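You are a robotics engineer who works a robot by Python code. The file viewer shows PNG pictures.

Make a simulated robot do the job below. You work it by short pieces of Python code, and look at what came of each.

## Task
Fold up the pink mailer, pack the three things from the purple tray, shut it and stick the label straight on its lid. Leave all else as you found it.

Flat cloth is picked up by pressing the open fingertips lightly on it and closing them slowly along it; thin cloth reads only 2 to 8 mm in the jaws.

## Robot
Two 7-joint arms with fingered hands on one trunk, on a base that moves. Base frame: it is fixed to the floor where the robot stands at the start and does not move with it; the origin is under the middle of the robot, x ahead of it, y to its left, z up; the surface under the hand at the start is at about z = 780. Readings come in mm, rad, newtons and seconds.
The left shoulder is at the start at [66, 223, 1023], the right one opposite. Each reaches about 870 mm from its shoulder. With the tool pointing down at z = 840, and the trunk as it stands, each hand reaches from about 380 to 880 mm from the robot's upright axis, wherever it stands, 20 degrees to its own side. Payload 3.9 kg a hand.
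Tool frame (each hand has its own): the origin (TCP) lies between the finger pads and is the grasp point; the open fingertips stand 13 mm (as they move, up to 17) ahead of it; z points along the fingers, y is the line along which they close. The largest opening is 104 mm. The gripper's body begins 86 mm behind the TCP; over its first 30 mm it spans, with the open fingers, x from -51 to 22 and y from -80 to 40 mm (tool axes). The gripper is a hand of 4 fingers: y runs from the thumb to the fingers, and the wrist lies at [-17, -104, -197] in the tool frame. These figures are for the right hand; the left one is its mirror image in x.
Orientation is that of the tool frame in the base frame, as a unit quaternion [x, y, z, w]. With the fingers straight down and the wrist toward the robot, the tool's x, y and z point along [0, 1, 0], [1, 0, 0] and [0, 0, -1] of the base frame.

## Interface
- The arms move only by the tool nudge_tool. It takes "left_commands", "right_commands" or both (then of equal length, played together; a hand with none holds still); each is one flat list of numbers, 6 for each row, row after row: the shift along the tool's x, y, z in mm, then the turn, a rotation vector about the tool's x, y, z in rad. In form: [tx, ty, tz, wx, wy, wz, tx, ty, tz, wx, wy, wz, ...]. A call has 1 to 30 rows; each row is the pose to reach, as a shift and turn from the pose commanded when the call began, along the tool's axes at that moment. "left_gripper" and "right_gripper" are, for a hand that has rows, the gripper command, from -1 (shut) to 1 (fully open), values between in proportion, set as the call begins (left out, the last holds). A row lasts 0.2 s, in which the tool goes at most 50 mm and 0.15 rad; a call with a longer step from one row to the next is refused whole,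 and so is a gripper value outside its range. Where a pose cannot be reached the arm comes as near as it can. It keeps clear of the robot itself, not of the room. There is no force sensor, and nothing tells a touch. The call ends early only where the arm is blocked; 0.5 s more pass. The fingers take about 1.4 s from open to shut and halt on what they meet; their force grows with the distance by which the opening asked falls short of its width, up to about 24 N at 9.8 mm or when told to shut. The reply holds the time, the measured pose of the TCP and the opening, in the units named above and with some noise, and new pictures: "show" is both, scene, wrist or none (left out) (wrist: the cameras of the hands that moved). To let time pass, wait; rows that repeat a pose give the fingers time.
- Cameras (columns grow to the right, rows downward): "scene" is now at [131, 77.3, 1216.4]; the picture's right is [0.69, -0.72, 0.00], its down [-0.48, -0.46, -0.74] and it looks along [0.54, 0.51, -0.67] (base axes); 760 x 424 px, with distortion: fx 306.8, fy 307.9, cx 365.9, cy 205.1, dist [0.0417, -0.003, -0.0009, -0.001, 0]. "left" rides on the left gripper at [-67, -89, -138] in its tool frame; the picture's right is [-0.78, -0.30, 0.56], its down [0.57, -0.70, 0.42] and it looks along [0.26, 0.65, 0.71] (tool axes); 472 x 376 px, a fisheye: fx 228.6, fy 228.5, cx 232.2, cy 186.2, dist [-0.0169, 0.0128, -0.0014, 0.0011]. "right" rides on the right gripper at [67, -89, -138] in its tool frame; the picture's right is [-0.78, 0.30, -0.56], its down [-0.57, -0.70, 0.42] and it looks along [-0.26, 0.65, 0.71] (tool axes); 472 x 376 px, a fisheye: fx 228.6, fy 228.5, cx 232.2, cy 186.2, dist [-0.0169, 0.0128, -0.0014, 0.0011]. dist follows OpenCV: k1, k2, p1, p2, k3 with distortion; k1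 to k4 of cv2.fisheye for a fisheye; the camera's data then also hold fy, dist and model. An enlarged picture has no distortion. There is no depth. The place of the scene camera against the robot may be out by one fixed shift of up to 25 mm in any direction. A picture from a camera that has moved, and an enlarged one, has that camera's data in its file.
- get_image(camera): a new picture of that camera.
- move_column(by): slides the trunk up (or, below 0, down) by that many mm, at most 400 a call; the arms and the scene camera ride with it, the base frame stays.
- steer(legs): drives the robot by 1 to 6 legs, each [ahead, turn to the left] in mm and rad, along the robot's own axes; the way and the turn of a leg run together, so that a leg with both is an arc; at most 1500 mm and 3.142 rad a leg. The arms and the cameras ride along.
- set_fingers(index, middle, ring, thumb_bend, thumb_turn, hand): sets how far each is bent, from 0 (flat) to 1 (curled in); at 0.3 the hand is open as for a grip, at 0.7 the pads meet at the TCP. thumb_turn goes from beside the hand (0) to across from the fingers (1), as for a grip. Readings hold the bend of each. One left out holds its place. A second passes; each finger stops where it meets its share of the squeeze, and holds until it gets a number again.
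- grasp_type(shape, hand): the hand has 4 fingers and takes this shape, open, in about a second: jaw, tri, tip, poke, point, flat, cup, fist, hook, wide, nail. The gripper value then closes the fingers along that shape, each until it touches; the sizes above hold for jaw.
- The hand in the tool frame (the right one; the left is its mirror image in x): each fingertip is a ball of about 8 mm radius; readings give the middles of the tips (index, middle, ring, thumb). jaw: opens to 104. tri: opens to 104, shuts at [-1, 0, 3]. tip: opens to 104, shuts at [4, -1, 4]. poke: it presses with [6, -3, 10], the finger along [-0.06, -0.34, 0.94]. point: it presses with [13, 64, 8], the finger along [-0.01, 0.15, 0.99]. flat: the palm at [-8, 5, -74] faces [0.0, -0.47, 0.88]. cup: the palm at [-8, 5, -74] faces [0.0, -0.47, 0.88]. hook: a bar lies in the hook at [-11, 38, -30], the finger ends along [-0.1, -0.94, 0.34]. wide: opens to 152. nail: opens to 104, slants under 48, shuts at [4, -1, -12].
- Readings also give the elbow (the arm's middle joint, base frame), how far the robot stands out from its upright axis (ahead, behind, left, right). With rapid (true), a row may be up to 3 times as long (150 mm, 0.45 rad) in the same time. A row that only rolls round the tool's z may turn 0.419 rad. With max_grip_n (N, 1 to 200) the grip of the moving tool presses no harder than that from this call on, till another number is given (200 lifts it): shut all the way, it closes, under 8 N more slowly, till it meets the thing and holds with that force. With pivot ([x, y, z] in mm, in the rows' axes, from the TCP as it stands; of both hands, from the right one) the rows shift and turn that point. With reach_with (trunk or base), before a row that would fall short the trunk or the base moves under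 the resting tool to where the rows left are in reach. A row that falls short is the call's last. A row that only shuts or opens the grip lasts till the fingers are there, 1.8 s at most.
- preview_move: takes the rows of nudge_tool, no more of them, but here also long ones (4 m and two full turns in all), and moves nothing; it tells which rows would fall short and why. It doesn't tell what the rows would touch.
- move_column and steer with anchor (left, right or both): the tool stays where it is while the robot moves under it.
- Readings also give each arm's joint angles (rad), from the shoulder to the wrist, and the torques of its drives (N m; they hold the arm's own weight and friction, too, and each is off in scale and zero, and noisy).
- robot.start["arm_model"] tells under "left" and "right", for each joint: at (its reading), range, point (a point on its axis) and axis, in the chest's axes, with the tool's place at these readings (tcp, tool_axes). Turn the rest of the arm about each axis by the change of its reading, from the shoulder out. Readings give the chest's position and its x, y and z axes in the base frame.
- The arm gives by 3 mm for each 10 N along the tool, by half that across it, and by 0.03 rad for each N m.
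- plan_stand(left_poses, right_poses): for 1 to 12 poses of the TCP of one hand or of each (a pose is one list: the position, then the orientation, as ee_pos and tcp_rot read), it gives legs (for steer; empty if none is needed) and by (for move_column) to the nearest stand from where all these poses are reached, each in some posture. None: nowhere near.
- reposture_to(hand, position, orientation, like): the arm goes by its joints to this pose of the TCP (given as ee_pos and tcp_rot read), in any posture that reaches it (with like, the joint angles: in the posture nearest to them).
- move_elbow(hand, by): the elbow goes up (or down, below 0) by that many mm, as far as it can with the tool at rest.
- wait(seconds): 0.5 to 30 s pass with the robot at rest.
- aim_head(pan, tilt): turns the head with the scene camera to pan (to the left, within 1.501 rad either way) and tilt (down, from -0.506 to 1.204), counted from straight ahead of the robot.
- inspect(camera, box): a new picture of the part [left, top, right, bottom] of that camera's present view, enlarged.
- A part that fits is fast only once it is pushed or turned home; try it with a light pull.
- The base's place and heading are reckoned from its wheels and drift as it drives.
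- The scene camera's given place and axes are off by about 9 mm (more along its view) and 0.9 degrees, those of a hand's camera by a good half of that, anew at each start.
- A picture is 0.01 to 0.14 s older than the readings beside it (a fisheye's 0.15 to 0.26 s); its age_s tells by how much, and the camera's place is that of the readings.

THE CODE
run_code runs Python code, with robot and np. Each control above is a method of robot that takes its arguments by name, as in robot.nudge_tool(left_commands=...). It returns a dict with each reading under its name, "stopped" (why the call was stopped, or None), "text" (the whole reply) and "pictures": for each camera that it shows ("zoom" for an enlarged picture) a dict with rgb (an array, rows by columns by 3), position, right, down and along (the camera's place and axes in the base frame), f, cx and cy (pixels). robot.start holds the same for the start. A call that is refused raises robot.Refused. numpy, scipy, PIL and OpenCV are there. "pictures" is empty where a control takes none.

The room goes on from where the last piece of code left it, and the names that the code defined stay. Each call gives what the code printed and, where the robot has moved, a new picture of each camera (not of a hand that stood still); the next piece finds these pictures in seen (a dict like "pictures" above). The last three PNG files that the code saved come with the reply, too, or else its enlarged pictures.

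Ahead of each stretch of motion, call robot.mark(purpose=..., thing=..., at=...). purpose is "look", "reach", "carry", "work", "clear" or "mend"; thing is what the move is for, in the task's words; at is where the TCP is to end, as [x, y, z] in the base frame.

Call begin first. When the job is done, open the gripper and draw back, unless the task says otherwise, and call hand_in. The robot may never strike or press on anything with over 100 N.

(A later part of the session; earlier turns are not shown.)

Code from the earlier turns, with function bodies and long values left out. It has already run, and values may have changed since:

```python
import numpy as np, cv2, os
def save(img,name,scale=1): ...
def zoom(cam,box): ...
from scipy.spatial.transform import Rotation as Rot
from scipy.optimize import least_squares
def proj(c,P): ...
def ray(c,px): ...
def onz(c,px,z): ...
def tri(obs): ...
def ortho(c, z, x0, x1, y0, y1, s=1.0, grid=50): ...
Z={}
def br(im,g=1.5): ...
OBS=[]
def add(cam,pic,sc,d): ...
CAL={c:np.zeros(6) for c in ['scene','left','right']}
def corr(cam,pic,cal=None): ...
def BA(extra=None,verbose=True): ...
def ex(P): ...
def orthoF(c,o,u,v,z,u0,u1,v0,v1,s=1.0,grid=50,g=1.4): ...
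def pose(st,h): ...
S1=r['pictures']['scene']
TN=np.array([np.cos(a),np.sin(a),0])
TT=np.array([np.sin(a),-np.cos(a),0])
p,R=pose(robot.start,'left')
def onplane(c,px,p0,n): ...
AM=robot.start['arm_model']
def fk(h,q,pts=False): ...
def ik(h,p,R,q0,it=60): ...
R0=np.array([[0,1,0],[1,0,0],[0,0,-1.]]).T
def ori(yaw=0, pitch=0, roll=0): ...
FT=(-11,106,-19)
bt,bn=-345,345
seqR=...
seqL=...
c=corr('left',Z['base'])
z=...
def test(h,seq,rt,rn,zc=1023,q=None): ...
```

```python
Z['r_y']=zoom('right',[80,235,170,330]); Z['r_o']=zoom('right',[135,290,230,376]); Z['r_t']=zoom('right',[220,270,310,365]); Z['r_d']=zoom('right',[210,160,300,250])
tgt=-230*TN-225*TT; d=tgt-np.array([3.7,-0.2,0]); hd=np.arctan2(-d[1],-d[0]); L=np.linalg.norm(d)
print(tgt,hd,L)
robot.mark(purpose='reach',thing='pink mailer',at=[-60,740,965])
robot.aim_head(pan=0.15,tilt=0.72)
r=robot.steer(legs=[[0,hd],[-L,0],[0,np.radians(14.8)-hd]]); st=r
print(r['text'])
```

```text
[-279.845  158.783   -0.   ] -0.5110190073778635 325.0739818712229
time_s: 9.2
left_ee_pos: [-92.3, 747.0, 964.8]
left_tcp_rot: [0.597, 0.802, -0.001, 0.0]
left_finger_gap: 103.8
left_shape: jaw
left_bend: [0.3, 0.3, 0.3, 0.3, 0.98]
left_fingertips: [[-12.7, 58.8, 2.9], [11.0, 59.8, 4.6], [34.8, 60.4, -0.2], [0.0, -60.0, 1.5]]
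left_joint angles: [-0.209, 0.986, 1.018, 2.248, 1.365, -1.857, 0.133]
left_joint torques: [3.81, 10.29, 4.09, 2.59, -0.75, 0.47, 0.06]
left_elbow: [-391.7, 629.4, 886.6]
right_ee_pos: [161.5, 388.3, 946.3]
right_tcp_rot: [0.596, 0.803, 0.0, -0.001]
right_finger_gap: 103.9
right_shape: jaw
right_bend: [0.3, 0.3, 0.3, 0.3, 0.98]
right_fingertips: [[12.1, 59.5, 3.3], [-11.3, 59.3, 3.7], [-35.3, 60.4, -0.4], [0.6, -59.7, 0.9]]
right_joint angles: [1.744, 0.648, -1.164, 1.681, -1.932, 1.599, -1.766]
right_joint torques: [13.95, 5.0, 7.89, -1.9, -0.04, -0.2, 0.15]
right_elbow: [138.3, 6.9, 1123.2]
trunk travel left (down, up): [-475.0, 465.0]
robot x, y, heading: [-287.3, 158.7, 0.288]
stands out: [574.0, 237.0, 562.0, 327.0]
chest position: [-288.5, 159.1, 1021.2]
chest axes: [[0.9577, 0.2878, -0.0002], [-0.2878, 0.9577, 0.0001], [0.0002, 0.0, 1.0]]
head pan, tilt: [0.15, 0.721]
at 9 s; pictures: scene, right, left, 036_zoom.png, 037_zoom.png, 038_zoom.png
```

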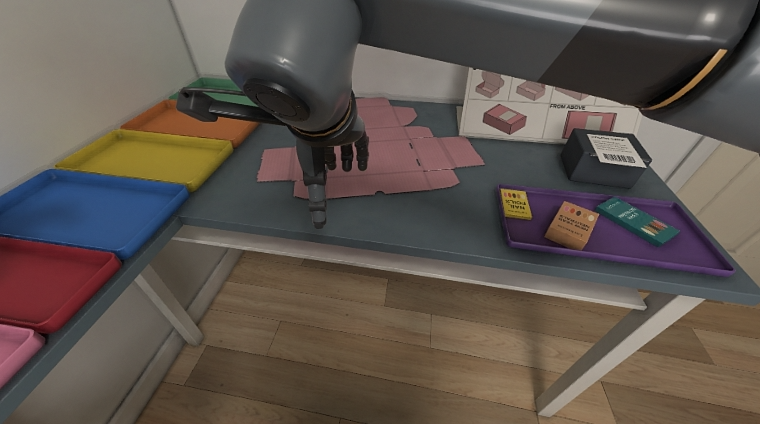

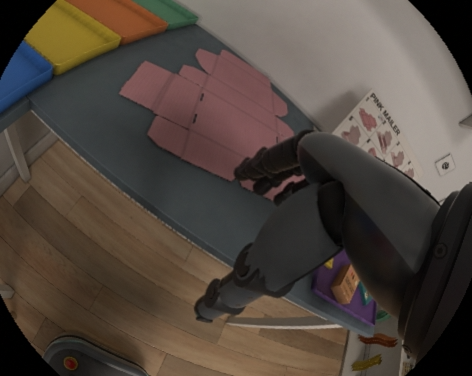

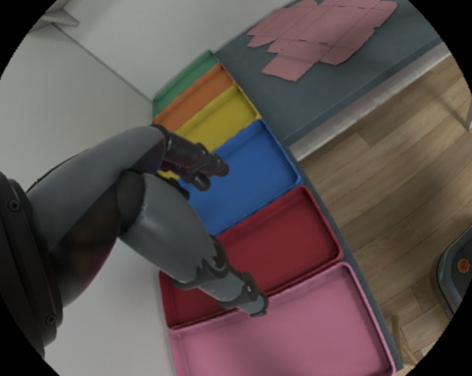

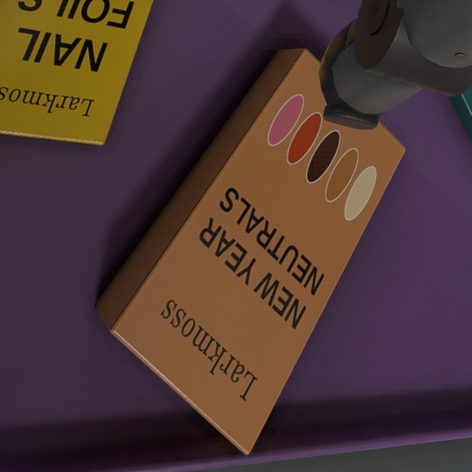

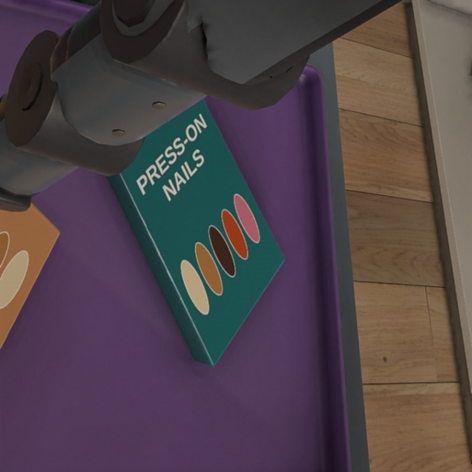

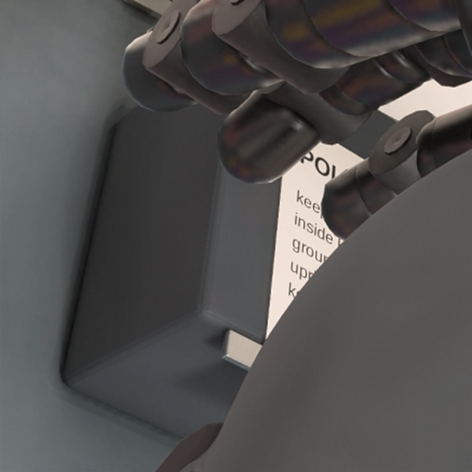

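```python
S2=dict(seen)
Z['r3']=zoom('right',[112,40,262,190]); Z['l4']=zoom('left',[245,0,405,110]); Z['s7']=zoom('scene',[355,105,495,205]); Z['s8']=zoom('scene',[500,95,660,185])
save(br(Z['r3']['rgb'],1.7),'a.png',2); save(br(Z['l4']['rgb'],1.7),'b.png',2); save(br(Z['s7']['rgb'],1.5),'c.png',1.5)
```

```text
at 9 s; pictures: a.png, b.png, c.png
```

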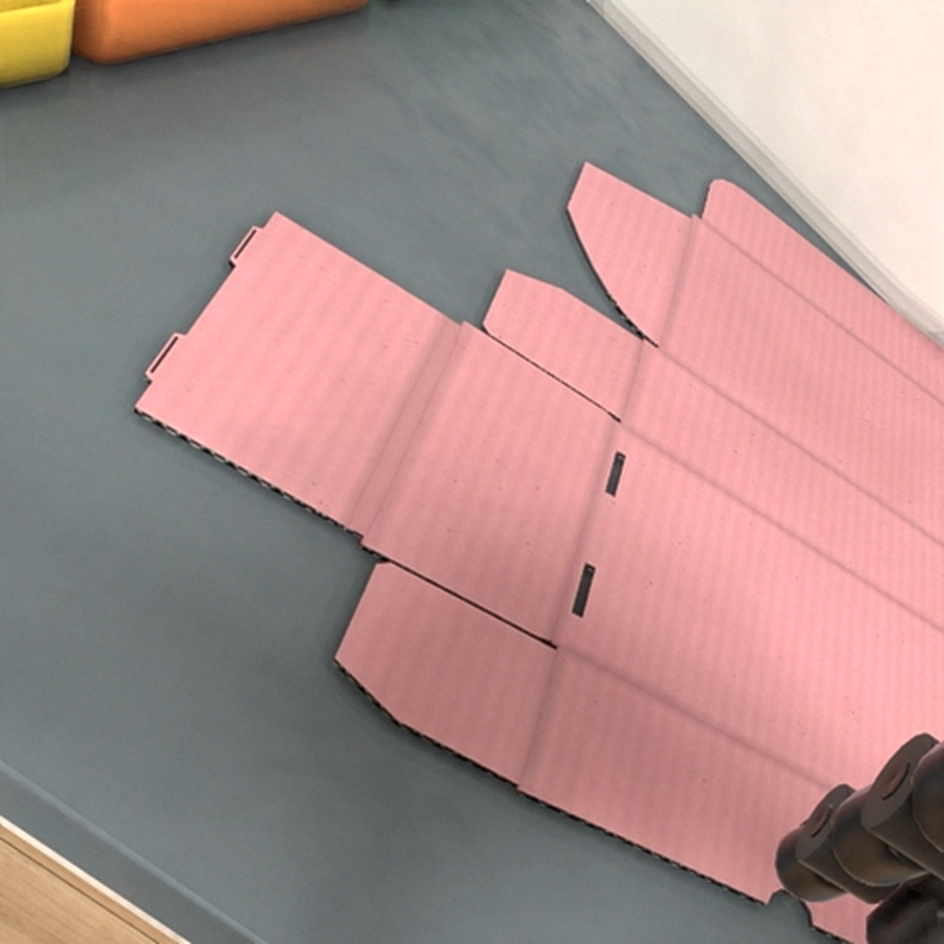

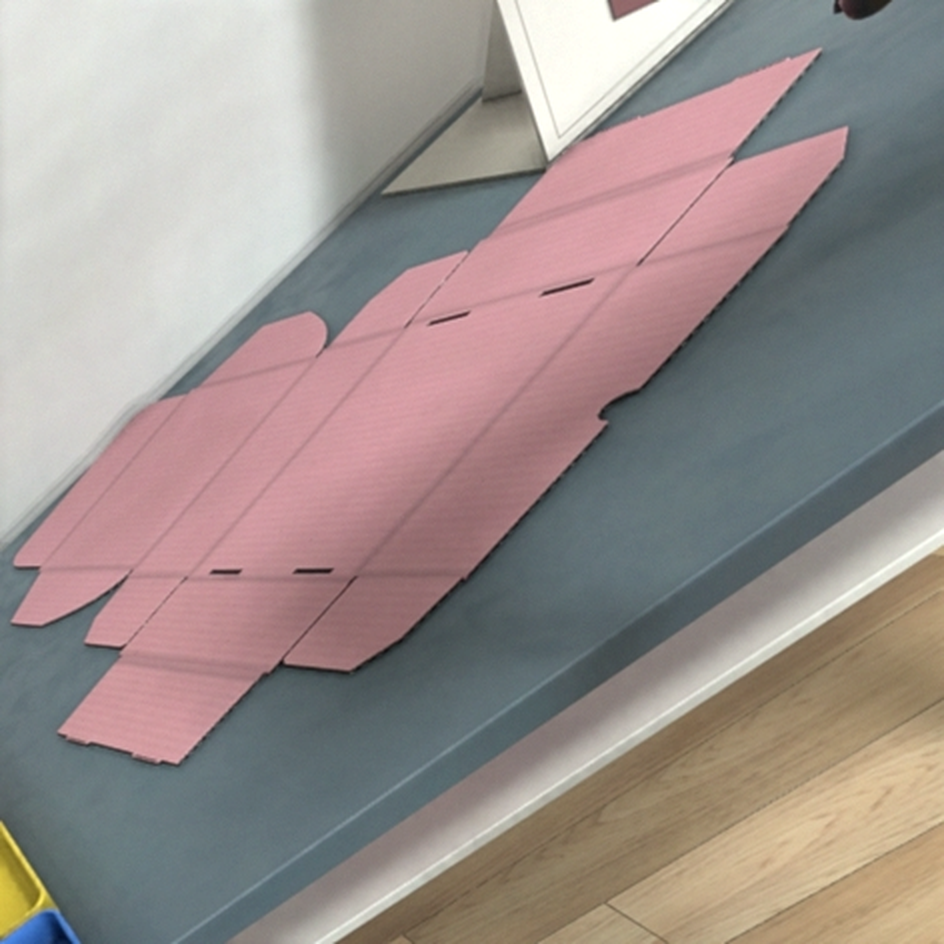

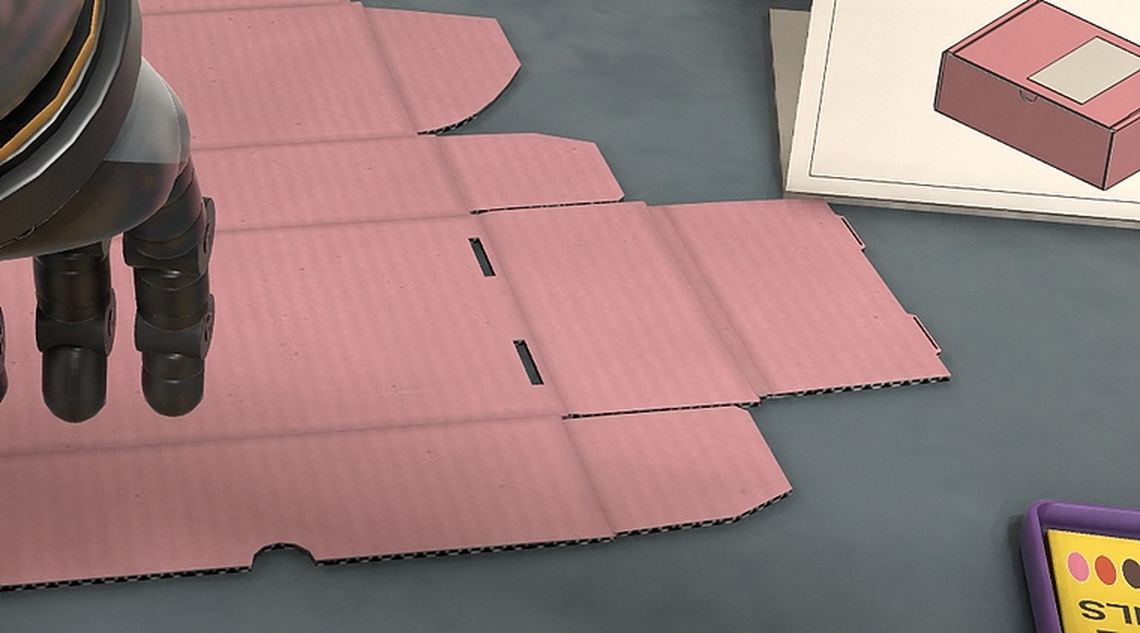

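```python
OB=[]  # cam,pic,px,name,epoch,heading
def add2(cam,pic,sc,d,ep,hd):
    for n,p in d.items(): OB.append((cam,{k:v for k,v in pic.items() if k!='rgb'},(np.array(p,float)+0.5)/sc-0.5,n,ep,hd))
for o_ in OBS: OB.append(o_+(0,0.0))
add2('scene',Z['s3'],1.6,dict(lL=(358,229),wL1=(175,249),wL2=(126,317)),0,0.)
add2('scene',S1,1.6,dict(sLn=(815.5,256.5),sLf=(854.5,232.5),sRn=(1010,376),sRf=(1048,339),iLf=(709,205),iLb=(773,172),eRF1=(1053,486),wR1=(1203,280)),0,0.)
HD=0.2919 if False else np.arctan2(st['chest axes'][0][1],st['chest axes'][0][0])
add2('right',Z['r3'],2,dict(sLn=(583.5,590.5),sLf=(615.5,473.5),iLf=(135,406),iLb=(275,211),oLf=(360,542),oLb=(464,321),eLF1=(334,656),eLF2=(396,720),fL=(517,786),eLB1=(507,269),eLB2=(558,287),wL1=(586,162),wL2=(566,208),lL=(693,214)),1,HD)
add2('left',Z['l4'],2,dict(sLn=(314,571),sLf=(225.5,571.5),sRn=(567,287),sRf=(449,318),iRf=(821,47),eRF1=(847,126),iLf=(179,763),iLb=(58,732),eLF1=(352,669),eLB1=(84,641),wL1=(11,622)),1,HD)
add2('scene',Z['s7'],1.5,dict(sRn=(528.5,362.5),sRf=(482.5,257),iRf=(949,375),eRF1=(792,488),eRF2=(737,516),fR=(613,537),oRb=(644,201),eRB1=(594,142),eRB2=(536,133),wR1=(496,18),wR2=(521,64)),1,HD)
BP=dict(sn=(112.4,-39.5),sf=(112.4,39.5),i_f=(271,-68.5),i_b=(271,69),of=(193,-75),ob=(193,76),eF1=(186,-129.5),eF2=(161,-142),eB1=(186,131),eB2=(162,145),f=(116,-147),l=(108.5,297),w1=(172,268),w2=(172,216))
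def key(n):
    s=1 if 'R' in n else -1; k=n.replace('R','').replace('L',''); return {'if':'i_f','ib':'i_b'}.get(k,k),s
def corr(cam,pic,cal=None,hd=None):
    cal=cal or CAL; hd=HD if hd is None else hd
    c=dict(pic); R=np.stack([pic['right'],pic['down'],pic['along']],1)
    u,_,vt=np.linalg.svd(R); R=u@vt
    p=cal[cam]; R2=R@Rot.from_rotvec(p[3:]).as_matrix()
    c['position']=pic['position']+R@p[:3]+(Rot.from_rotvec([0,0,hd*SHROT]).apply(cal['shift']) if cam=='scene' else 0)
    c['right'],c['down'],c['along']=R2.T
    return c
EP={0:np.array([487.5,473.5,np.radians(31.9)]),1:np.array([487.5,473.5,np.radians(31.9)])}; ZS=785.
def BA2(zprior=(783,6),verbose=True):
    global ZS
    ks=list(BP); es=list(EP)
    x0=np.r_[CAL['scene'],CAL['left'],CAL['right'],CAL['shift'],ZS,np.ravel([BP[k] for k in ks]),np.ravel([EP[e] for e in es])]
    n1=22+2*len(ks)
    def un(x): return dict(scene=x[:6],left=x[6:12],right=x[12:18],shift=x[18:21]),x[21],dict(zip(ks,x[22:n1].reshape(-1,2))),dict(zip(es,x[n1:].reshape(-1,3)))
    def res(x):
        cal,zs,bp,ep=un(x); r=[]; cache={}
        for cam,pic,px,n,e,hd in OB:
            kk=(cam,tuple(pic['position']),tuple(pic['along']),pic['f'],pic['cx'])
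            if kk not in cache: cache[kk]=corr(cam,pic,cal,hd)
            c=cache[kk]
            if isinstance(n,str):
                k,s=key(n); a=ep[e][2]; uu,vv=s*bp[k][0],bp[k][1]
                Pw=np.array([ep[e][0]+uu*np.sin(a)+vv*np.cos(a),ep[e][1]-uu*np.cos(a)+vv*np.sin(a),zs]); w=0.5
            else: Pw=np.array(n); w=1.0
            d=np.linalg.norm(Pw-c['position']); r+=list((proj(c,Pw)-px)/c['f']*d/w)
        r+=list(cal['scene'][:3]/[4,4,8])+list(cal['scene'][3:]/0.009)+list(cal['shift']/12)
        for h in ['left','right']: r+=list(cal[h][:3]/[2.5,2.5,4.5])+list(cal[h][3:]/0.006)
        r+=[(zs-zprior[0])/zprior[1],(bp['sn'][1]+bp['sf'][1])/0.05]
        return np.array(r)
    s=least_squares(res,x0,loss='soft_l1',f_scale=2,x_scale='jac'); cal,ZS,bp,ep=un(s.x)
    CAL.update({k:v.copy() for k,v in cal.items()}); BP.update({k:v.copy() for k,v in bp.items()}); EP.update({k:v.copy() for k,v in ep.items()})
    if verbose:
        print('cost',s.cost,'rms mm',0.5*np.sqrt(np.mean(s.fun[:2*len(OB)]**2)),'zs',ZS,'+-',np.sqrt(np.linalg.inv(s.jac.T@s.jac)[21,21]))
        for k,v in cal.items(): print(k,np.round(v[:3],1),np.round(v[3:]*1000,1))
        print({k:list(np.round(v,1)) for k,v in bp.items()}); print({k:(np.round(v[:2],1),round(np.degrees(v[2]),2)) for k,v in ep.items()})
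for SHROT in [0,1]: BA2()
```

```text
cost 82.24663500393589 rms mm 0.45293937394262646 zs 790.5561300354917 +- 3.2922312074207545
scene [ 6.4 -1.3 14.6] [-7.1 -0.   6.2]
left [ 5.  -2.8  1.1] [-8.1 -5.1 -3.2]
right [-1.5 -3.5  0.1] [-3.6  2.8 -4.6]
shift [ 15.6 -10.9  -1.5] []
{'sn': [np.float64(109.8), np.float64(-38.6)], 'sf': [np.float64(109.9), np.float64(38.6)], 'i_f': [np.float64(264.5), np.float64(-66.4)], 'i_b': [np.float64(264.7), np.float64(67.8)], 'of': [np.float64(188.9), np.float64(-73.4)], 'ob': [np.float64(188.5), np.float64(74.7)], 'eF1': [np.float64(181.7), np.float64(-126.3)], 'eF2': [np.float64(157.3), np.float64(-139.1)], 'eB1': [np.float64(181.4), np.float64(127.9)], 'eB2': [np.float64(157.9), np.float64(140.6)], 'f': [np.float64(113.7), np.float64(-143.9)], 'l': [np.float64(106.2), np.float64(286.1)], 'w1': [np.float64(167.8), np.float64(258.7)], 'w2': [np.float64(168.2), np.float64(208.2)]}
{0: (array([485. , 468.4]), np.float64(32.03)), 1: (array([479.8, 474.7]), np.float64(32.0))}
cost 111.70233675145224 rms mm 0.4786155814064587 zs 791.5779895963105 +- 4.366668940300715
scene [13.9 26.5 43. ] [-8.   1.7  8.8]
left [ 5.3 -1.1  0. ] [-7.  -4.2 -1.8]
right [-3.7 -2.3 -2.5] [-5.3  4.3 -3.9]
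shift [ 6.2 -4.9 38.1] []
{'sn': [np.float64(109.4), np.float64(-38.4)], 'sf': [np.float64(109.4), np.float64(38.4)], 'i_f': [np.float64(263.5), np.float64(-66.1)], 'i_b': [np.float64(263.6), np.float64(67.4)], 'of': [np.float64(188.2), np.float64(-73.1)], 'ob': [np.float64(187.7), np.float64(74.3)], 'eF1': [np.float64(180.9), np.float64(-125.8)], 'eF2': [np.float64(156.6), np.float64(-138.5)], 'eB1': [np.float64(180.6), np.float64(127.3)], 'eB2': [np.float64(157.3), np.float64(139.9)], 'f': [np.float64(113.2), np.float64(-143.3)], 'l': [np.float64(105.8), np.float64(284.6)], 'w1': [np.float64(167.0), np.float64(257.4)], 'w2': [np.float64(167.5), np.float64(207.1)]}
{0: (array([482.2, 468.4]), np.float64(31.88)), 1: (array([474.8, 474.1]), np.float64(31.89))}
at 9 s; pictures: none, as the robot has not moved
```

```python
SHROT=0; BA2(verbose=False); print(ZS)
E=[onz(corr('left',Z['l4']),np.array(p)/2,ZS-3) for p in [(200,925),(550,679),(944,403)]]+[onz(corr('right',Z['r3']),np.array(p)/2,ZS-3) for p in [(0,762),(262,940)]]
print(np.round([[e@TT,e@TN] for e in E],1))
Z['s9']=zoom('scene',[170,180,560,300])
save(orthoF(corr('scene',Z['s9']),np.zeros(3),TT,TN,ZS-3,-750,0,250,450,1.6,50),'a.png')
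save(orthoF(corr('right',S2['right']),np.zeros(3),TT,TN,ZS-3,-750,0,250,450,1.6,50),'b.png')
from scipy.spatial.transform import Slerp
from scipy.interpolate import PchipInterpolator
CMD={}
def sync(h=None):
    for k in ([h] if h else ['left','right']): CMD[k]=pose(st,k)
sync()
def path(h,wps,v=35.,w=0.12,n=None,off=(0,0,0),ease=True):
    """wps: list of (point position, R); off: tool point that follows the positions"""
    off=np.array(off,float); p0,Rs=CMD[h]
    Ps=np.array([p0+Rs@off]+[np.array(p,float) for p,_ in wps]); RR=Rot.from_matrix([Rs]+[R for _,R in wps])
    T=Ps-RR.apply(off)
    d=np.maximum.reduce([np.linalg.norm(np.diff(Ps,axis=0),axis=1)/v,np.linalg.norm(np.diff(T,axis=0),axis=1)/max(v,30),(RR[:-1].inv()*RR[1:]).magnitude()/w,np.full(len(wps),0.05)])
    s=np.r_[0,np.cumsum(d)]
    N=n or max(1,int(np.ceil(s[-1]*(1.15 if ease else 1))))
    x=np.arange(1,N+1)/N
    if ease and N>3: x=0.7*x+0.3*(0.5-0.5*np.cos(np.pi*x))
    ss=np.clip(x*s[-1],0,s[-1]); Pi=PchipInterpolator(s,Ps)(ss); Ri=Slerp(s,RR)(ss)
    return [(Pi[i]-Ri[i].apply(off),Ri[i].as_matrix()) for i in range(N)]
def rows(h,L):
    p0,Rs=CMD[h]; out=[]
    for p,R in L: out+=list(Rs.T@(p-p0))+list(Rot.from_matrix(Rs.T@R).as_rotvec())
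    return [float(round(x,4)) for x in out]
def play(left=None,right=None,preview=False,quiet=False,**kw):
    global st
    Ls={h:list(L) for h,L in [('left',left),('right',right)] if L}
    N=max(len(L) for L in Ls.values())
    for h in Ls: Ls[h]+=[Ls[h][-1]]*(N-len(Ls[h]))
    if preview:
        idx=np.unique(np.round(np.linspace(0,N-1,min(N,30))).astype(int))
        r=robot.preview_move(**{h+'_commands':rows(h,[Ls[h][i] for i in idx]) for h in Ls}); print(N,'rows;',r['text'][:700]); return r
    nch=int(np.ceil(N/30)); cuts=np.round(np.linspace(0,N,nch+1)).astype(int)
    for a,b in zip(cuts[:-1],cuts[1:]):
        r=robot.nudge_tool(**{h+'_commands':rows(h,Ls[h][a:b]) for h in Ls},**kw); st=r
        for h in Ls: CMD[h]=Ls[h][b-1]
        if r['stopped']:
            print('STOPPED',r['stopped']); print(r['text'][:400]); break
    if not quiet: rep(list(Ls))
    return r
def rep(hs=('left','right')):
    for h in hs:
        p,R=pose(st,h); pc,Rc=CMD[h]
        print(h,'tcp',np.round(toB(p),1),'meas-cmd',np.round(dirB(p-pc),1),'rot',np.round(dirB(Rot.from_matrix(R@Rc.T).as_rotvec()),3),'gap',st[h+'_finger_gap'],'elbow',np.round(toB(np.array(st[h+'_elbow']))),'q',np.round(st[h+'_joint angles'],2))
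        print('   tips',np.round([toB(p+R@np.array(t)) for t in st[h+'_fingertips']],1).tolist(),'bend',st[h+'_bend'],'tau',st[h+'_joint torques'])
FR={'o':np.zeros(3),'a':np.radians(14.8)}
def axesB(): a=FR['a']; return np.array([[np.sin(a),-np.cos(a),0],[np.cos(a),np.sin(a),0],[0,0,1]])
def toB(p): return axesB()@(np.array(p,float)-FR['o'])
def dirB(d): return axesB()@np.array(d,float)
def B(u,v,z): return FR['o']+np.array([u,v,z],float)@axesB()
def O(yaw=0,pitch=0,roll=0): return ori(yaw+np.degrees(FR['a']),pitch,roll)
def ikw(h,p,R,q0=None):
    C=np.array(st['chest axes']); cp=np.array(st['chest position'])
    q,e,er,el=ik(h,C@(p-cp),C@R,q0 if q0 is not None else st[h+'_joint angles'])
    return q,e,er,cp+el@C
FR['o']=np.array([0,0,ZS-3])
q,e,er,el=ikw('right',B(-20,400,150),O(80,0),[1.25,1.19,-0.92,1.71,1.64,-1.14,0.01]); print(q,e,er,toB(el))
rep()
```

```text
790.5563103430334
[[-622.2  315.4]
 [-433.3  315. ]
 [-275.9  314.2]
 [-509.   316.1]
 [-431.   316.1]]
[ 1.217  1.11  -0.738  1.397  1.96  -1.485 -0.782] 4.635440527152949e-13 5.33185507506909e-16 [184.26   73.089 253.359]
left tcp [-745.8  101.6  177.2] meas-cmd [0. 0. 0.] rot [0. 0. 0.] gap 103.8 elbow [-709. -218.   99.] q [-0.21  0.99  1.02  2.25  1.36 -1.86  0.13]
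   tips [[-735.0, 160.8, 174.3], [-758.7, 161.0, 172.5], [-782.6, 160.8, 177.3], [-743.8, 41.6, 175.8]] bend [0.3, 0.3, 0.3, 0.3, 0.98] tau [3.81, 10.29, 4.09, 2.59, -0.75, 0.47, 0.06]
right tcp [-334.2  255.3  158.7] meas-cmd [0. 0. 0.] rot [0. 0. 0.] gap 103.9 elbow [ 29. 135. 336.] q [ 1.74  0.65 -1.16  1.68 -1.93  1.6  -1.77]
   tips [[-348.4, 314.4, 155.4], [-325.0, 315.0, 155.0], [-301.0, 316.9, 159.0], [-332.6, 195.6, 157.9]] bend [0.3, 0.3, 0.3, 0.3, 0.98] tau [13.95, 5.0, 7.89, -1.9, -0.04, -0.2, 0.15]
at 9 s; pictures: a.png, b.png
```

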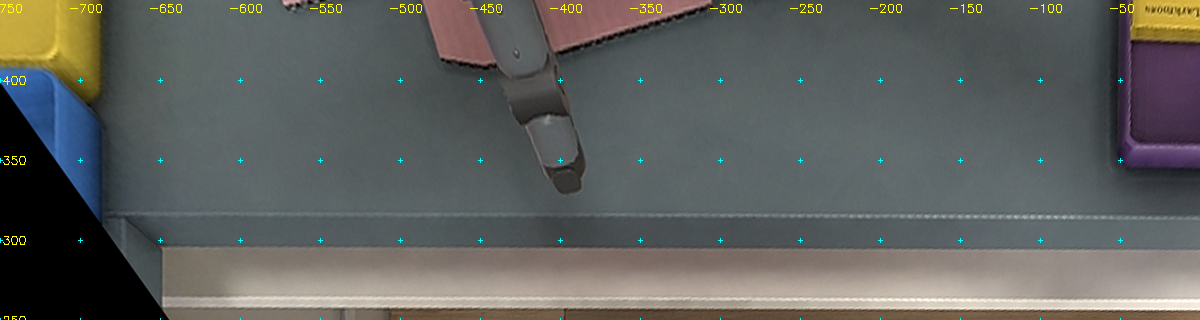

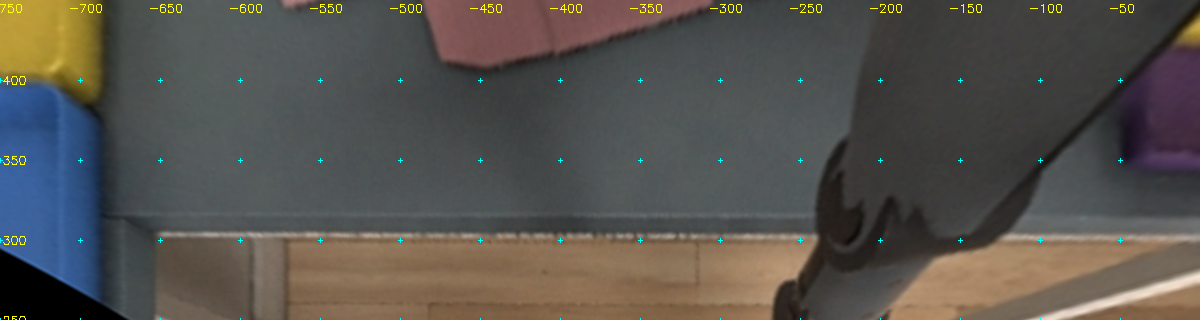

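```python
FR['a']=np.radians(14.7)
p=B(-20,400,150); R=O(80,0)
robot.mark(purpose='reach',thing='pink mailer',at=list(np.round(p)))
r=robot.reposture_to(hand='right',position=[float(x) for x in p],orientation=[float(x) for x in Rot.from_matrix(R).as_quat()],like=[float(x) for x in q]); st=r
print(r['stopped'],r['time_s']); CMD['right']=(p,R); rep(['right'])
```

```text
None 14.9
right tcp [-19.8 398.3 149.9] meas-cmd [ 0.2 -1.7 -0.1] rot [ 0.003 -0.003 -0.002] gap 103.9 elbow [182.  71. 258.] q [ 1.2   1.11 -0.72  1.4   1.95 -1.48 -0.78]
   tips [[-80.5, 396.8, 146.5], [-76.2, 419.8, 146.2], [-73.1, 443.6, 150.4], [38.9, 387.2, 149.2]] bend [0.3, 0.3, 0.3, 0.3, 0.98] tau [16.09, 7.69, 8.07, 1.44, -0.27, 0.41, 0.31]
at 15 s; pictures: scene, right
```

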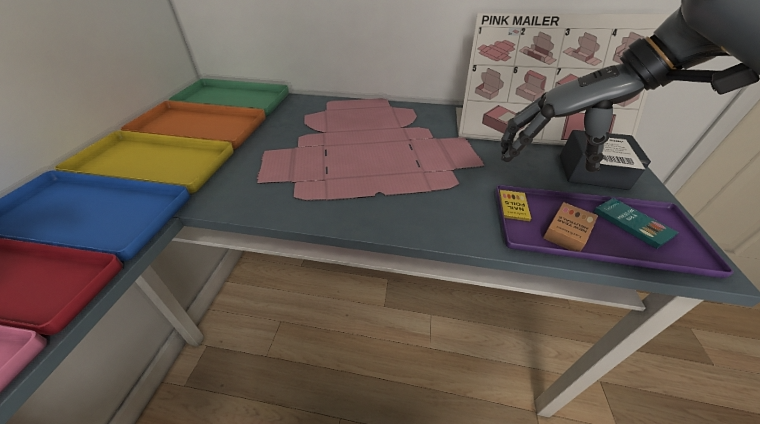

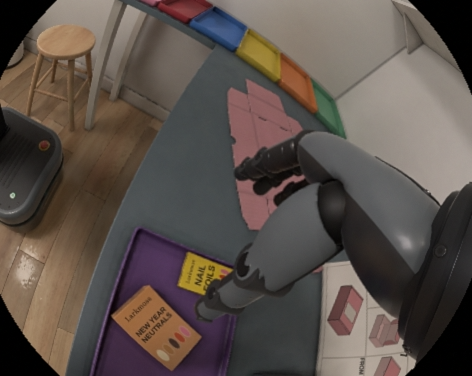

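```python
TAB={'o':np.array([0,0,ZS-3]),'a':np.radians(14.7)}
def useblank(e): FR['o']=np.array([EP[e][0],EP[e][1],ZS-3]); FR['a']=EP[e][2]
useblank(1); sync('left')
p0=toB(CMD['left'][0]); print(p0)
L=path('left',[(B(-170,-200,150),O(-8)),(B(-10,-25,55),O(0))],v=42)
r=play(left=L,preview=True)
robot.mark(purpose='reach',thing='pink mailer',at=list(np.round(B(-10,-25,18))))
r=play(left=L,left_gripper=0.12)
print(st['left_fingertips'])
```

```text
[-534.128 -340.666  177.044]
18 rows; every row is in reach
left fingertips at the last pose, as now bent (base frame): [[510.0, 492.0, 840.0], [498.0, 512.0, 839.0], [485.0, 533.0, 843.0], [402.0, 439.0, 842.0]]
left tcp [-12.3 -24.6  57.2] meas-cmd [-2.3  0.4  2.2] rot [0.004 0.    0.002] gap 58.0 elbow [-251. -398.  210.] q [ 1.39  0.36 -1.03  0.8   0.76 -1.25  1.02]
   tips [[-2.4, 11.2, 53.1], [-23.8, 12.4, 53.2], [-44.5, 12.5, 57.6], [-12.3, -61.3, 53.4]] bend [0.48, 0.47, 0.48, 0.47, 1.0] tau [23.05, 4.39, 4.21, 3.38, -1.66, 0.31, 0.13]
[[-10.0, 35.7, 4.3], [11.4, 37.0, 4.2], [32.1, 37.1, -0.2], [0.0, -36.8, 3.7]]
at 19 s; pictures: scene, left
```

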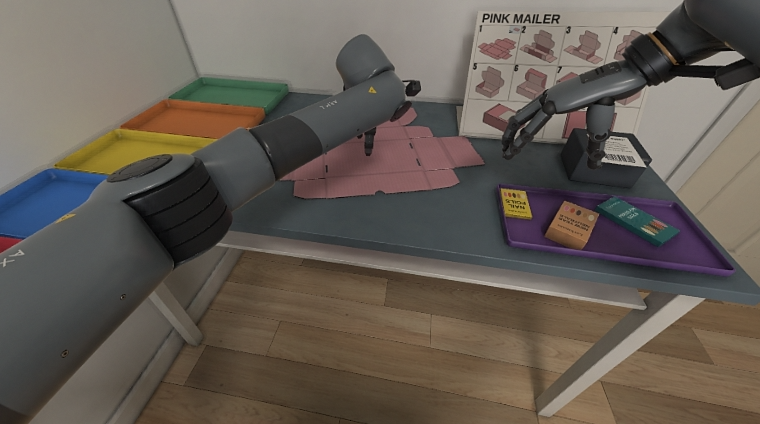

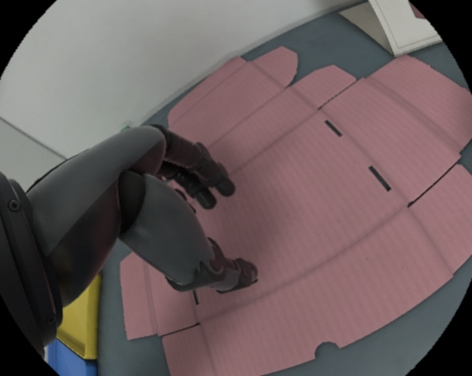

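```python
sync('left')
def bpt(n,e):
    k,s=key(n); a=EP[e][2]; uu,vv=s*BP[k][0],BP[k][1]
    return np.array([EP[e][0]+uu*np.sin(a)+vv*np.cos(a),EP[e][1]-uu*np.cos(a)+vv*np.sin(a),ZS])
def tiles(cam,pts,w,fn,size=300,g=1.7,full=None,cols=4):
    """zoom round each predicted point; returns the zoom dicts and crop info"""
    full=full or robot.get_image(camera=cam)['pictures'][cam]; c=corr(cam,full); out={}; ims=[]
    H,W=full['rgb'].shape[:2]
    for n,Pw in pts.items():
        q=proj(c,Pw)
        if not(0<q[0]<W and 0<q[1]<H): continue
        z=zoom(cam,[int(max(0,q[0]-w)),int(max(0,q[1]-w)),int(min(W,q[0]+w)),int(min(H,q[1]+w))])
        qq=proj(corr(cam,z),Pw); x0,y0=np.round(qq).astype(int)-size//2
        im=cv2.warpAffine(br(z['rgb'],g),np.array([[1,0,-x0],[0,1,-y0]],float),(size,size))
        cv2.drawMarker(im,(size//2,size//2),(0,255,0),cv2.MARKER_CROSS,10,1); cv2.putText(im,str(n),(4,14),0,0.5,(255,255,0),1)
        i=len(ims); out[n]=(z,np.array([x0-(i%cols)*size,y0-(i//cols)*size])); ims.append(im)
    while len(ims)%cols: ims.append(np.zeros_like(ims[0]))
    save(np.vstack([np.hstack(ims[i:i+cols]) for i in range(0,len(ims),cols)]),fn)
    return out
def addt(cam,T,d,e):
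    for n,p in d.items(): add2(cam,T[n][0],1,{n:np.array(p)+T[n][1]},e,HD)
T1=tiles('left',{n:bpt(n,1) for n in ['sRn','sRf','iLf','iLb','oLf','wR1','wR2','eRB1','oRb','lR','oRf','fR']},22,'a.png')
T2=tiles('right',{n:bpt(n,1) for n in ['iRf','eRF1','eRF2','fR','fL','eLF1','iLf','iLb']},18,'b.png')
T3=tiles('scene',{n:bpt(n,1) for n in ['iRf','eRF1','fL','eLF1','sRn','sRf','sLn','wR2']},16,'c.png')
```

```text
at 19 s; pictures: a.png, b.png, c.png
```

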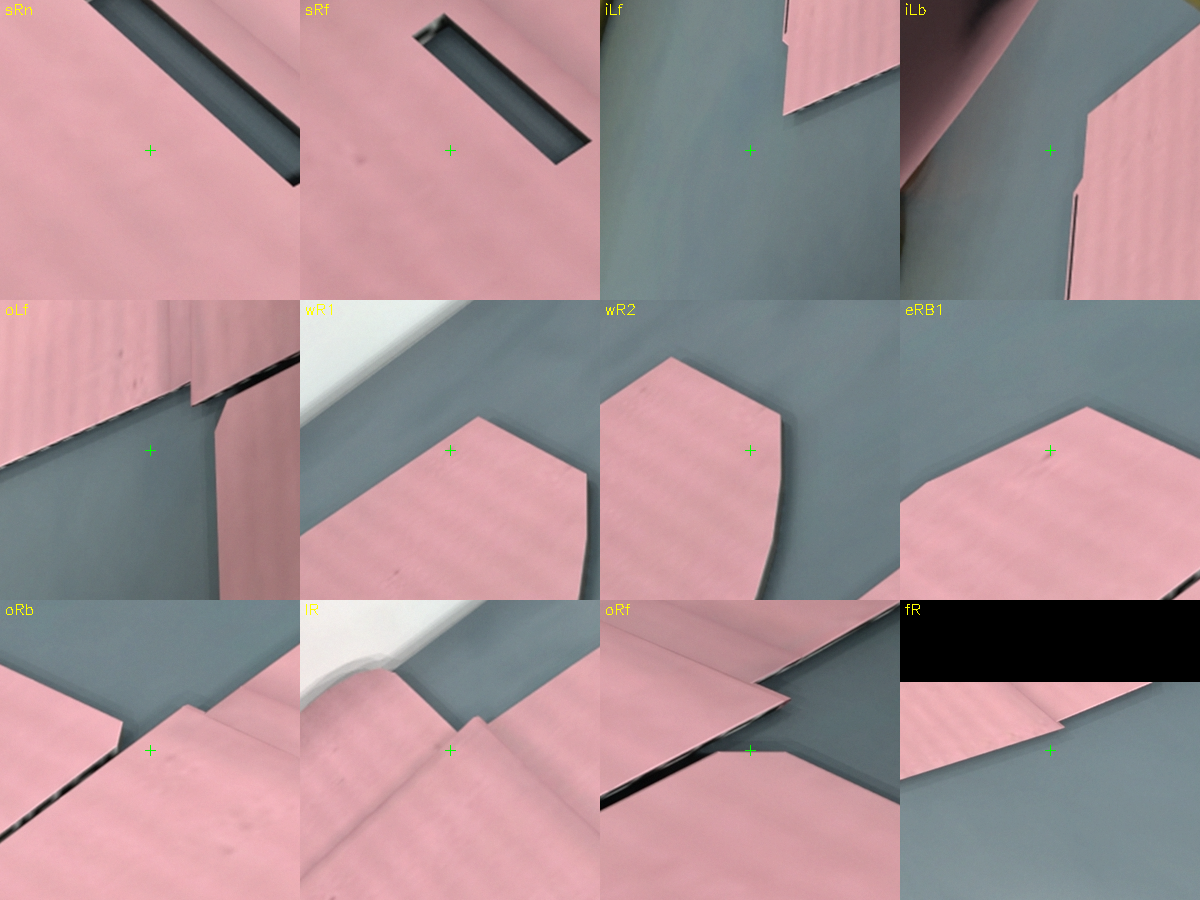

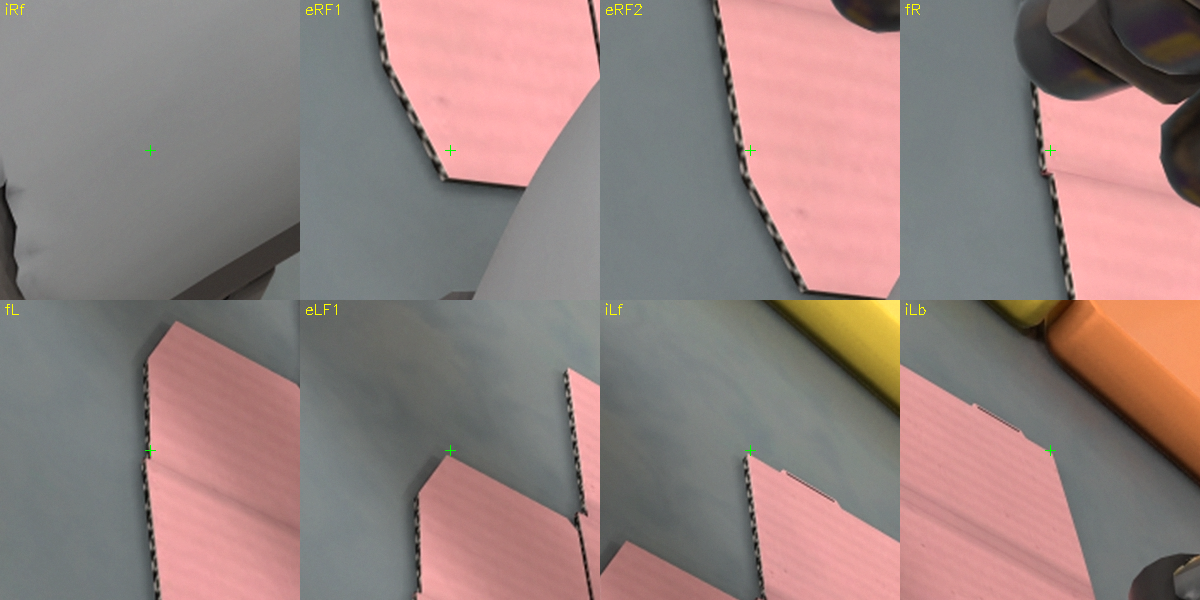

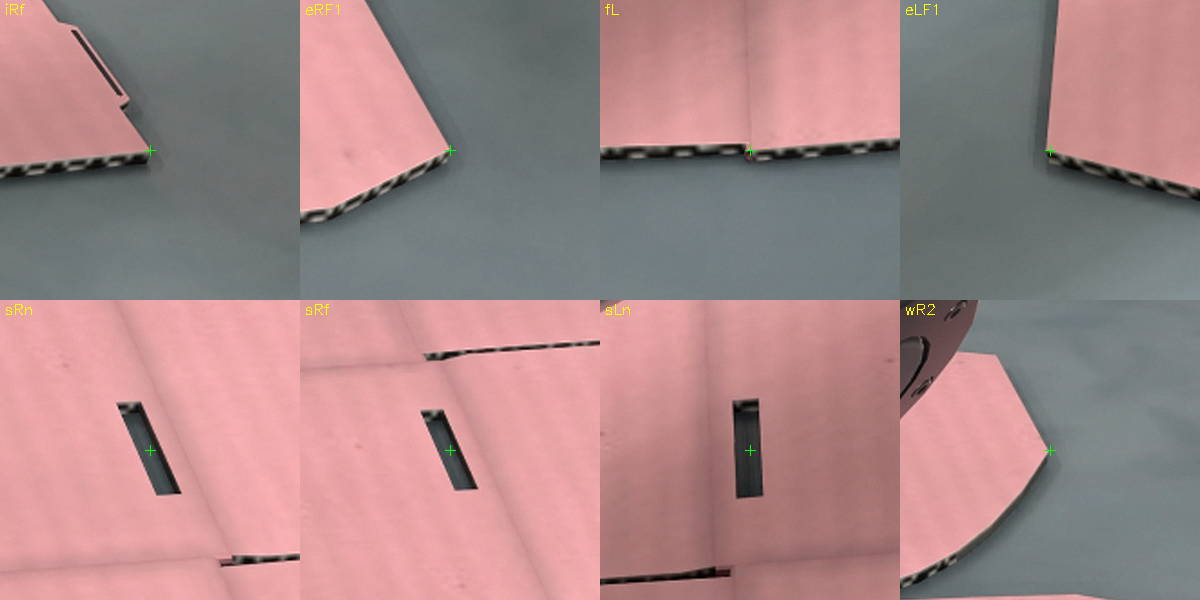

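```python
addt('left',T1,dict(sRf=(502,89),iLf=(783,115),iLb=(1088,114),oLf=(191,405),wR1=(478,417),wR2=(781,414),eRB1=(1087,407),oRb=(187,704),lR=(477,715),oRf=(791,698),fR=(1066,727)),1)
addt('right',T2,dict(eRF1=(448,178),eRF2=(749,175),fR=(1047,171),fL=(147,458),eLF1=(447,455),iLf=(748,453),iLb=(1053,453)),1)
addt('scene',T3,dict(iRf=(150,151),eRF1=(450,150),fL=(748,150),eLF1=(1047,151),sRn=(149,448.5),sRf=(449,449.5),sLn=(748,448.5),wR2=(1049,451)),1)
BA2()
def resid():
    d={}
    for cam,pic,px,n,e,hd in OB:
        c=corr(cam,pic,None,hd); Pw=bpt(n,e) if isinstance(n,str) else np.array(n)
        d.setdefault((cam,tuple(np.round(pic['position']))),[]).append((n,np.linalg.norm(proj(c,Pw)-px)/c['f']*np.linalg.norm(Pw-c['position'])))
    for k,v in d.items(): print(k[0],np.array(k[1]),'rms',round(np.sqrt(np.mean([x[1]**2 for x in v])),2),[(x[0],round(float(x[1]),1)) for x in v if x[1]>1.5])
resid()
```

```text
cost 137.83980931506778 rms mm 0.5338061132607854 zs 786.4236842199454 +- 2.183238420699156
scene [10.6 13.3 33.9] [-7.1  4.   9.8]
left [0.8 1.6 0.7] [-5.3 -3.   0.1]
right [-1.3 -2.5 -0. ] [-5.3  1.6  1.4]
shift [  3.3 -11.3  25.4] []
{'sn': [np.float64(111.6), np.float64(-39.2)], 'sf': [np.float64(111.6), np.float64(39.2)], 'i_f': [np.float64(268.8), np.float64(-67.6)], 'i_b': [np.float64(269.0), np.float64(68.8)], 'of': [np.float64(192.0), np.float64(-74.7)], 'ob': [np.float64(191.6), np.float64(76.0)], 'eF1': [np.float64(184.7), np.float64(-128.4)], 'eF2': [np.float64(159.9), np.float64(-141.4)], 'eB1': [np.float64(184.4), np.float64(130.1)], 'eB2': [np.float64(160.5), np.float64(142.9)], 'f': [np.float64(115.6), np.float64(-146.4)], 'l': [np.float64(107.8), np.float64(291.8)], 'w1': [np.float64(170.5), np.float64(263.5)], 'w2': [np.float64(171.0), np.float64(212.1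)]}
{0: (array([486.7, 473.5]), np.float64(31.75)), 1: (array([485.3, 473.6]), np.float64(31.73))}
scene [ 131.   77. 1216.] rms 0.58 []
left [ 269.  442. 1103.] rms 0.66 []
right [ 408.  157. 1084.] rms 0.69 []
scene [  58.  103. 1204.] rms 0.82 []
right [  58.  427. 1084.] rms 0.93 [('wL2', 2.2), ('lL', 1.5)]
left [-159.  658. 1102.] rms 1.14 [('iLf', 1.7), ('eLF1', 1.9)]
scene [-139.  222. 1218.] rms 0.62 [('fR', 1.6)]
left [414. 367. 983.] rms 0.72 []
right [ 322.   28. 1076.] rms 0.89 []
scene [-140.  222. 1217.] rms 0.63 []
at 19 s; pictures: none, as the robot has not moved
```

```python
useblank(1); print(FR)
r=play(left=path('left',[(B(-10,-25,17),O(0))],v=15))
def force(h,tau,tau0):
    t,Rt,P,A=fk(h,st[h+'_joint angles'],True); J=np.vstack([np.cross(A,(t-P)/1000).T,A.T])
    f=np.linalg.lstsq(J[:3].T,np.array(tau)-np.array(tau0),rcond=None)[0]
    return np.round(dirB(f@np.array(st['chest axes'])),1)
tau0=st['left_joint torques']; print(st['left_fingertips'],st['chest position'])
r=play(left=path('left',[(B(-10,-25,13.5),O(0))],v=15)); print(force('left',st['left_joint torques'],tau0),st['left_fingertips'],st['chest position'])
```

```text
{'o': array([485.349, 473.59 , 783.424]), 'a': np.float64(0.5537876371908549)}
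left tcp [ -7.4 -25.8  15.5] meas-cmd [ 2.6 -0.8 -1.5] rot [-0.005  0.002 -0.001] gap 58.0 elbow [-237. -410.  199.] q [ 1.36  0.28 -1.06  0.69  0.75 -1.16  1.  ]
   tips [[2.6, 9.9, 11.0], [-18.8, 11.2, 11.1], [-39.5, 11.3, 15.5], [-7.4, -62.6, 12.0]] bend [0.48, 0.47, 0.48, 0.47, 1.0] tau [22.66, 4.48, 3.71, 3.65, -1.6, 0.23, 0.08]
[[-10.0, 35.7, 4.3], [11.4, 37.0, 4.2], [32.1, 37.1, -0.2], [0.0, -36.8, 3.7]] [-287.6, 158.7, 1020.1]
left tcp [ -8.2 -24.8  12.7] meas-cmd [ 1.8  0.2 -0.8] rot [-0.003  0.001 -0.001] gap 57.9 elbow [-235. -407.  200.] q [ 1.36  0.28 -1.06  0.68  0.75 -1.15  1.  ]
   tips [[1.8, 10.8, 8.3], [-19.6, 12.1, 8.4], [-40.3, 12.3, 12.8], [-8.2, -61.7, 9.1]] bend [0.48, 0.48, 0.48, 0.47, 1.0] tau [21.94, 3.12, 3.15, 2.8, -1.24, 0.18, 0.0]
[ 1.   0.4 -2. ] [[-10.0, 35.7, 4.3], [11.4, 37.0, 4.2], [32.1, 37.1, -0.2], [0.0, -36.8, 3.7]] [-287.7, 158.7, 1020.1]
at 21 s; pictures: scene, left
```

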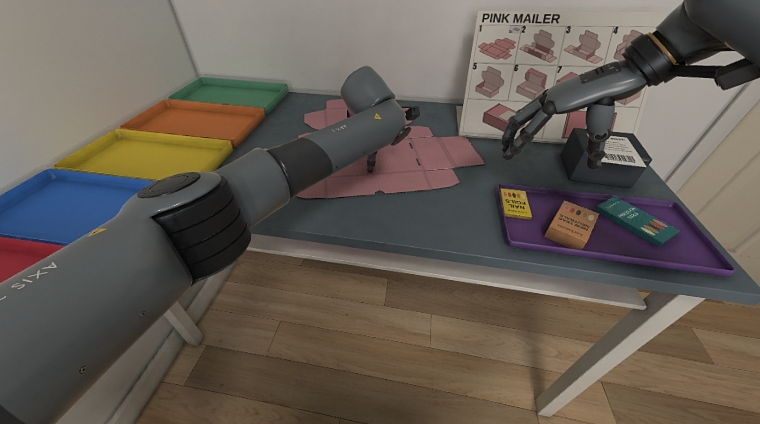

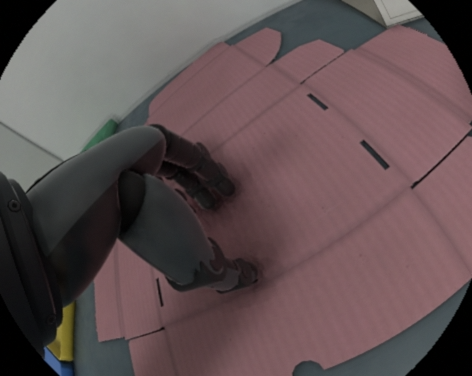

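```python
p,R=CMD['left']; CMD['left']=(p+np.array([2.3,-0.4,-2.2])@axesB(),Rot.from_rotvec(np.array([-0.004,0,-0.002])@axesB()).as_matrix()@R)
print(toB(CMD['left'][0]))
robot.mark(purpose='carry',thing='pink mailer',at=list(np.round(np.array([0,0,795])+320*TN-357*TT)))
r=play(left=path('left',[(B(-8,-25,9.3),O(0))],v=15)); print(force('left',st['left_joint torques'],tau0),st['left_fingertips'],st['chest position'])
z=zoom('left',[195,160,275,300]); save(br(z['rgb'],2),'a.png',1.5)
```

```text
[ -7.7 -25.4  11.3]
left tcp [ -8.4 -24.8  12.5] meas-cmd [-0.4  0.2  3.2] rot [ 0.002  0.001 -0.005] gap 58.0 elbow [-238. -410.  197.] q [ 1.35  0.28 -1.06  0.69  0.74 -1.14  1.01]
   tips [[1.8, 10.8, 8.2], [-19.6, 12.2, 8.4], [-40.3, 12.4, 12.8], [-8.6, -61.6, 8.7]] bend [0.48, 0.48, 0.48, 0.47, 0.99] tau [19.98, 4.05, 3.29, 2.32, -1.04, -0.05, -0.12]
[-0.3  0.9 -4.1] [[-10.0, 35.7, 4.3], [11.4, 37.0, 4.2], [32.1, 37.1, -0.2], [0.0, -36.8, 3.7]] [-289.0, 158.7, 1021.4]
at 21 s; pictures: scene, a.png
```

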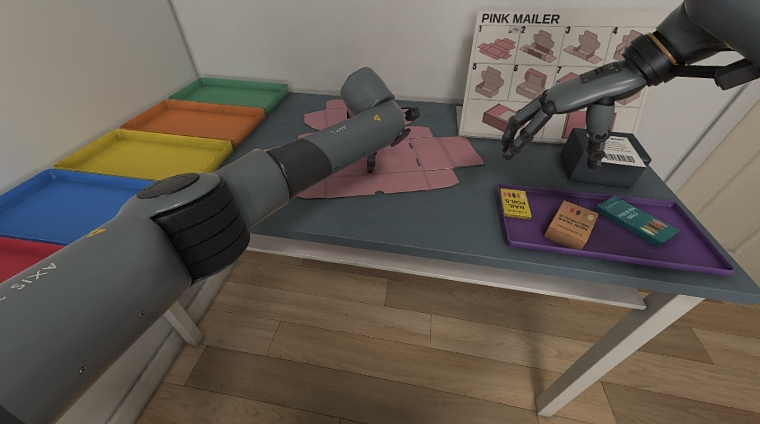

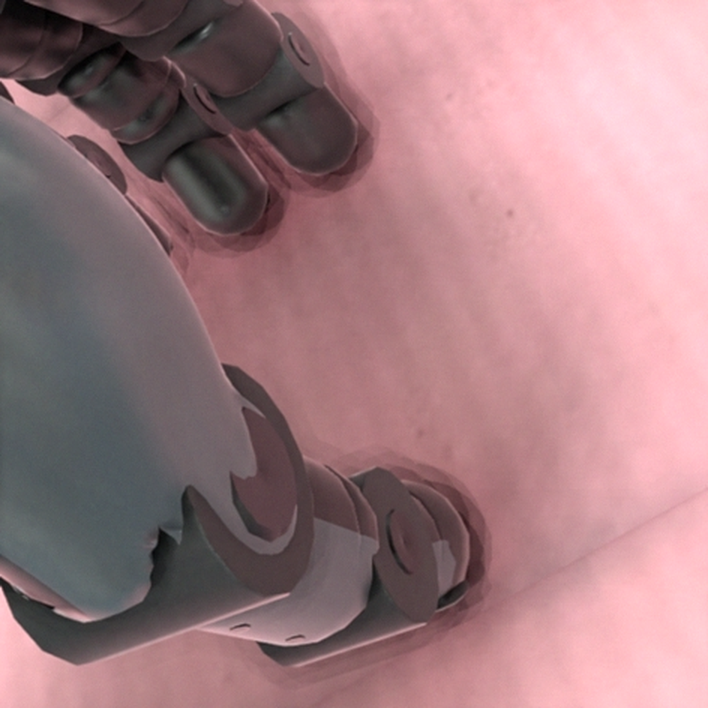

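```python
BA2(zprior=(783.0,0.4)); ZT=780.2
ph,Rh=CMD['left']; zc=ph[2]-0.6
useblank(1); hb=toB(ph); print('hand in blank',hb)
E=[onz(corr('left',Z['l4']),np.array(p)/2,ZT) for p in [(200,925),(550,679),(944,403)]]+[onz(corr('right',Z['r3']),np.array(p)/2,ZT) for p in [(0,762),(262,940)]]
TAB={'o':np.array([0,0,ZT]),'a':np.radians(14.7)}; FR.update(TAB)
print(np.round([toB(e) for e in E],1),toB(np.r_[EP[1][:2],ZT]))
a0=np.degrees(EP[1][2])-14.7; c0=toB(np.r_[EP[1][:2],ZT])
def handat(t,n,a):
    r_=np.radians(a); p=B(t+hb[0]*np.cos(r_)-hb[1]*np.sin(r_),n+hb[0]*np.sin(r_)+hb[1]*np.cos(r_),0); p[2]=zc
    return p,Rot.from_euler('z',a-a0,degrees=True).as_matrix()@Rh
L=path('left',[handat(c0[0]-8,c0[1]-40,a0*0.85),handat(-352,470,a0*0.4),handat(-353,380,a0*0.05),handat(-353,344,0)],v=20,w=0.05)
r=play(left=L,preview=True)
```

```text
cost 138.98660566243683 rms mm 0.5338246658036457 zs 783.1059622399118 +- 0.40027969387340157
scene [10.7 13.6 34.2] [-7.1  3.9  9.7]
left [2.6 3.  3.1] [-5.3 -2.9  0.1]
right [-3.1 -1.2  2.3] [-5.4  1.5  1.3]
shift [  3.3 -11.3  22.5] []
{'sn': [np.float64(111.6), np.float64(-39.2)], 'sf': [np.float64(111.6), np.float64(39.2)], 'i_f': [np.float64(268.8), np.float64(-67.6)], 'i_b': [np.float64(269.0), np.float64(68.8)], 'of': [np.float64(192.0), np.float64(-74.7)], 'ob': [np.float64(191.6), np.float64(76.0)], 'eF1': [np.float64(184.7), np.float64(-128.4)], 'eF2': [np.float64(159.9), np.float64(-141.4)], 'eB1': [np.float64(184.4), np.float64(130.1)], 'eB2': [np.float64(160.5), np.float64(142.9)], 'f': [np.float64(115.6), np.float64(-146.4)], 'l': [np.float64(107.8), np.float64(291.8)], 'w1': [np.float64(170.5), np.float64(263.5)], 'w2': [np.float64(171.0), np.float64(212.1)]}
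{0: (array([486.7, 473.6]), np.float64(31.75)), 1: (array([485.4, 473.6]), np.float64(31.73))}
hand in blank [ -7.982 -25.031  12.618]
[[-626.2  316.3    0. ]
 [-434.3  315.3    0. ]
 [-274.5  314.1    0. ]
 [-510.9  317.     0. ]
 [-431.8  316.5    0. ]] [-334.955  589.663    0.   ]
15 rows; every row is in reach
left fingertips at the last pose, as now bent (base frame): [[254.0, 431.0, 788.0], [250.0, 451.0, 788.0], [244.0, 472.0, 792.0], [181.0, 422.0, 789.0]]
at 21 s; pictures: scene
```

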